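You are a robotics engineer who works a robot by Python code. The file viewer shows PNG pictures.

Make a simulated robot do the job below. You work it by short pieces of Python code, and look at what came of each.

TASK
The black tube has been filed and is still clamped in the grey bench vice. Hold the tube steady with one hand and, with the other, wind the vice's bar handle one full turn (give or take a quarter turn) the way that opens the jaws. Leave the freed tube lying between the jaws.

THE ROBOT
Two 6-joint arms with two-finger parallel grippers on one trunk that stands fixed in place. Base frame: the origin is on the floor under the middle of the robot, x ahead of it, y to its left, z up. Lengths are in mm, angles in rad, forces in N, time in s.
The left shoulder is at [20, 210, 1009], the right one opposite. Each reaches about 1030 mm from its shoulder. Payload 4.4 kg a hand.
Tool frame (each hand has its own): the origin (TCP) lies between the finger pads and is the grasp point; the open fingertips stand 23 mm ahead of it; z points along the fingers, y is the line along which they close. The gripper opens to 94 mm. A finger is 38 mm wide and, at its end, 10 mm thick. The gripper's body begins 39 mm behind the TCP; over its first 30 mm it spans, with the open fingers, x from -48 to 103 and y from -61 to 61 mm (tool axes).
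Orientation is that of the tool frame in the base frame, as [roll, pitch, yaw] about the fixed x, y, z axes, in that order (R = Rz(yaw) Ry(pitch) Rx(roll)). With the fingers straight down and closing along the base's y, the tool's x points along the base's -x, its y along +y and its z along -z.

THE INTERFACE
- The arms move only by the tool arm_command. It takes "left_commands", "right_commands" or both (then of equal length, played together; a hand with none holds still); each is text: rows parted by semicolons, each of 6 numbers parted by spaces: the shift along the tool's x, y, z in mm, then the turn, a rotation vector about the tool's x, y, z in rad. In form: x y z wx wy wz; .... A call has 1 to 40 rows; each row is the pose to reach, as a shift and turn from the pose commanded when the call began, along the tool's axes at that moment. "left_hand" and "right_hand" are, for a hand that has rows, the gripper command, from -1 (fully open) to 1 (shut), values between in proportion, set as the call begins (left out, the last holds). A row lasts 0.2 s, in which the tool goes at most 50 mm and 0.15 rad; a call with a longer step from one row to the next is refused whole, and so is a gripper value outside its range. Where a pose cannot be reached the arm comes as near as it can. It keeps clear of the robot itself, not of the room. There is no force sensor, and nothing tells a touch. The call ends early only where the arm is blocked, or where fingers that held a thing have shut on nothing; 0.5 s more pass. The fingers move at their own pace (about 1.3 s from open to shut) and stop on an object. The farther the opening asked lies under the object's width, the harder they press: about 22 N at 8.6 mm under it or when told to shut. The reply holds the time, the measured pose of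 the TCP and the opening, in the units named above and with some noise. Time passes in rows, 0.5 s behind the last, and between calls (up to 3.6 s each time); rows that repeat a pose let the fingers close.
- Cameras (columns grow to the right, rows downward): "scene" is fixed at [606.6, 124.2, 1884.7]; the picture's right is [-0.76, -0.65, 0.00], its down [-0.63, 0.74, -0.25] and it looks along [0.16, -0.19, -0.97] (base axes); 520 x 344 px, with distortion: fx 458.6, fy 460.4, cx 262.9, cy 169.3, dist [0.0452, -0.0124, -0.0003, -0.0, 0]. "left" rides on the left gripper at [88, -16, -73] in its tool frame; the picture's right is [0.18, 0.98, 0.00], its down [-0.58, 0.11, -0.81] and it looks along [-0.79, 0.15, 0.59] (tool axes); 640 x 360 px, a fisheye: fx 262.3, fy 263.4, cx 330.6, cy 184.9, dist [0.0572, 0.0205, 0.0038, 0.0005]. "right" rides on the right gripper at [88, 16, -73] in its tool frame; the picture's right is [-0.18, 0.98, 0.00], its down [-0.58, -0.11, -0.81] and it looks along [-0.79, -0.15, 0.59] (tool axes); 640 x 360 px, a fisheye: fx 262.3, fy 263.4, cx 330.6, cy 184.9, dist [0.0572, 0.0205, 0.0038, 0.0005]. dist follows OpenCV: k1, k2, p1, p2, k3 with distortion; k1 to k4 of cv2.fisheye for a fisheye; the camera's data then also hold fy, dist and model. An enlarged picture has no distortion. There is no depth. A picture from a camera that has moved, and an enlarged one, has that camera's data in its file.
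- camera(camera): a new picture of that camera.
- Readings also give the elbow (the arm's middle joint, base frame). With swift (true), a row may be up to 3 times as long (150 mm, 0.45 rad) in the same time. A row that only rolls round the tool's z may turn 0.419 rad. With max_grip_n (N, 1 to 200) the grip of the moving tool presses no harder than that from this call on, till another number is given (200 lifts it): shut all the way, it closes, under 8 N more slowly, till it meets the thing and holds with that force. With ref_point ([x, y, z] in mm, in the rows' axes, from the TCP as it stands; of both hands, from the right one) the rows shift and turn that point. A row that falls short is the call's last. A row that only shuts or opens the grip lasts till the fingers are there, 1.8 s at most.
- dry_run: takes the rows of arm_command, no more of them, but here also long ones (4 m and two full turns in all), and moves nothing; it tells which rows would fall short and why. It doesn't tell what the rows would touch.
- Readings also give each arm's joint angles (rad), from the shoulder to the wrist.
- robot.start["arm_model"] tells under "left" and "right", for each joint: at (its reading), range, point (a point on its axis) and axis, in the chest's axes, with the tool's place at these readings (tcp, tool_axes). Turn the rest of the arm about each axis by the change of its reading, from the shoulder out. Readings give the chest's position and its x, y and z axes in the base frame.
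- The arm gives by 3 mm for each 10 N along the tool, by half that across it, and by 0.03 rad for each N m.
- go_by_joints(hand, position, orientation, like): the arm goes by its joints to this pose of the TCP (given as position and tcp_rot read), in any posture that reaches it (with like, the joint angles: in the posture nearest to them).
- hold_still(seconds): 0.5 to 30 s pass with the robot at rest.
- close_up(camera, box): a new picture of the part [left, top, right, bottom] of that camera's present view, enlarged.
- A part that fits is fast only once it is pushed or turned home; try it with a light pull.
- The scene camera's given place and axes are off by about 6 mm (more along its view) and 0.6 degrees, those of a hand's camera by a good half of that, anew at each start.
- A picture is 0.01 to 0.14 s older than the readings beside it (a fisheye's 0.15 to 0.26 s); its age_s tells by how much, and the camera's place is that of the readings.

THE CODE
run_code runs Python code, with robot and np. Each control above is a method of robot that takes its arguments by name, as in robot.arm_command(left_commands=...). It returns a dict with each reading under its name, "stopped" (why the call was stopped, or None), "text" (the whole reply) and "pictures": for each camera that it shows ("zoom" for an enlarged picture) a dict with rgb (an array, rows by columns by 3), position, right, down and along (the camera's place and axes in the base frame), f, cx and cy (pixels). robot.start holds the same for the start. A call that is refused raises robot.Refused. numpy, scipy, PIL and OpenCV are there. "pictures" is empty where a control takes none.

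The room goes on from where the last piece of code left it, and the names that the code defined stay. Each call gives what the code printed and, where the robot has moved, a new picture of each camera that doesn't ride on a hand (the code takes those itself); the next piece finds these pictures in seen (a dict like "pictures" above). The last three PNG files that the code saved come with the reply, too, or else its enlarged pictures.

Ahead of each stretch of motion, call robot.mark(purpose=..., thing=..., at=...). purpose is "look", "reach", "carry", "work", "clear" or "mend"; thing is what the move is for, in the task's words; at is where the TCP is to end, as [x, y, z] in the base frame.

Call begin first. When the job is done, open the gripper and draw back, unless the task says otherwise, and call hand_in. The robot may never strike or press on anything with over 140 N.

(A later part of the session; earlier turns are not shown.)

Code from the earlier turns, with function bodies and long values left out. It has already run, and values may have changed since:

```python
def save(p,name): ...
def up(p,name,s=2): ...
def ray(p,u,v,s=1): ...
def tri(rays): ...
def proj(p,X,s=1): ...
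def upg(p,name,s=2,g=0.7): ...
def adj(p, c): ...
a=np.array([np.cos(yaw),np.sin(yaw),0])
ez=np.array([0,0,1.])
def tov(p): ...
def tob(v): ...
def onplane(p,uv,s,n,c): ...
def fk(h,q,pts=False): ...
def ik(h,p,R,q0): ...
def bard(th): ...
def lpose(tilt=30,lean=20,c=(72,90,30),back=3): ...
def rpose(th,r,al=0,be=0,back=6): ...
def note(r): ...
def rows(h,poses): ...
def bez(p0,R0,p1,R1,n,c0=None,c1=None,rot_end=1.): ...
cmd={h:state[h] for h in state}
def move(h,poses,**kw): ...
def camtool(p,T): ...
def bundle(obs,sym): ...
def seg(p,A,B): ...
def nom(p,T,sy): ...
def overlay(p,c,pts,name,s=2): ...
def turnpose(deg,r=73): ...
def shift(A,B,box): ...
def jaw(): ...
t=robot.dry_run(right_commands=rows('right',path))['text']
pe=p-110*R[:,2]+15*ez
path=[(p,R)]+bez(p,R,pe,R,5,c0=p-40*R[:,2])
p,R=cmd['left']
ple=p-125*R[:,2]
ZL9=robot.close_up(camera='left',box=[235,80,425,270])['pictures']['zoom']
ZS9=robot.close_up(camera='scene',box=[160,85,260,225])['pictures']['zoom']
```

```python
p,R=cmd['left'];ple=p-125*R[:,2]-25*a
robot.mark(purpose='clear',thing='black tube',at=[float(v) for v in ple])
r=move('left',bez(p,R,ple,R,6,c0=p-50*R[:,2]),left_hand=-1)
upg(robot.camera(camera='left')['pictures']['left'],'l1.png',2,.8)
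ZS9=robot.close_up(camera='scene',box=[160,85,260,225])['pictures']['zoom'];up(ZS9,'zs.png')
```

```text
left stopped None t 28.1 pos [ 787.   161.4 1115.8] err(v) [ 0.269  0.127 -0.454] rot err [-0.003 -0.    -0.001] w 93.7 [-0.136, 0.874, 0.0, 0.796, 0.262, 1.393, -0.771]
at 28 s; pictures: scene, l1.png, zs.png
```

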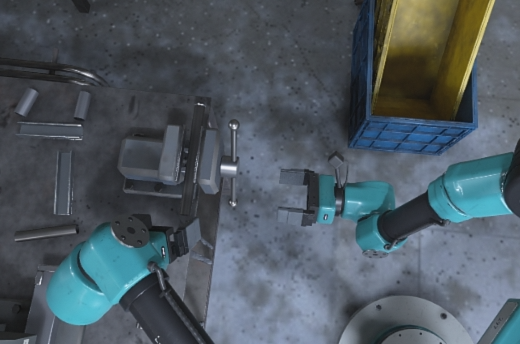

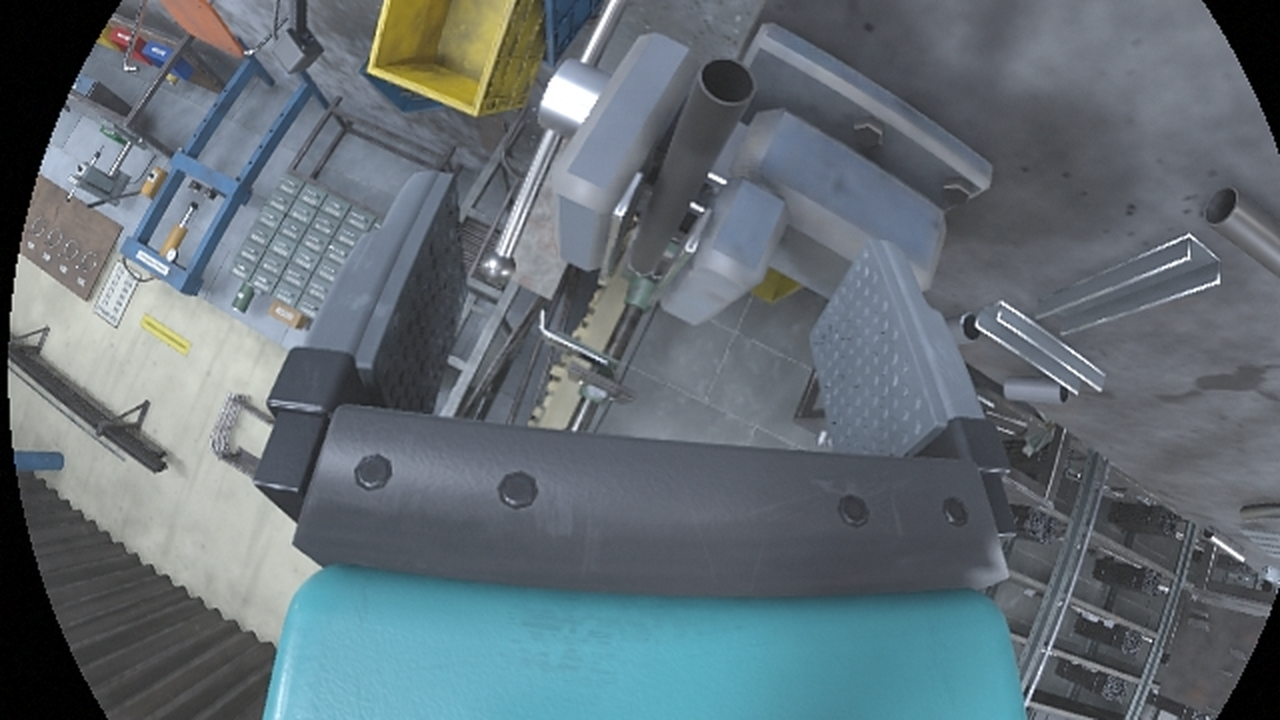

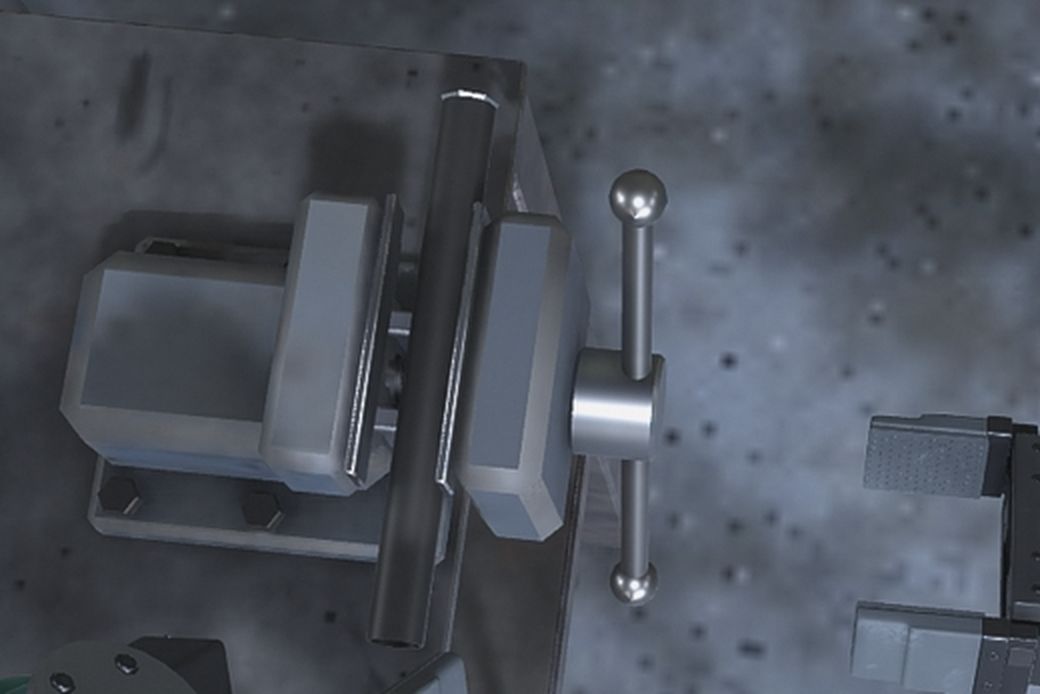

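Request:
hand_in()

```text
Handed in.
```

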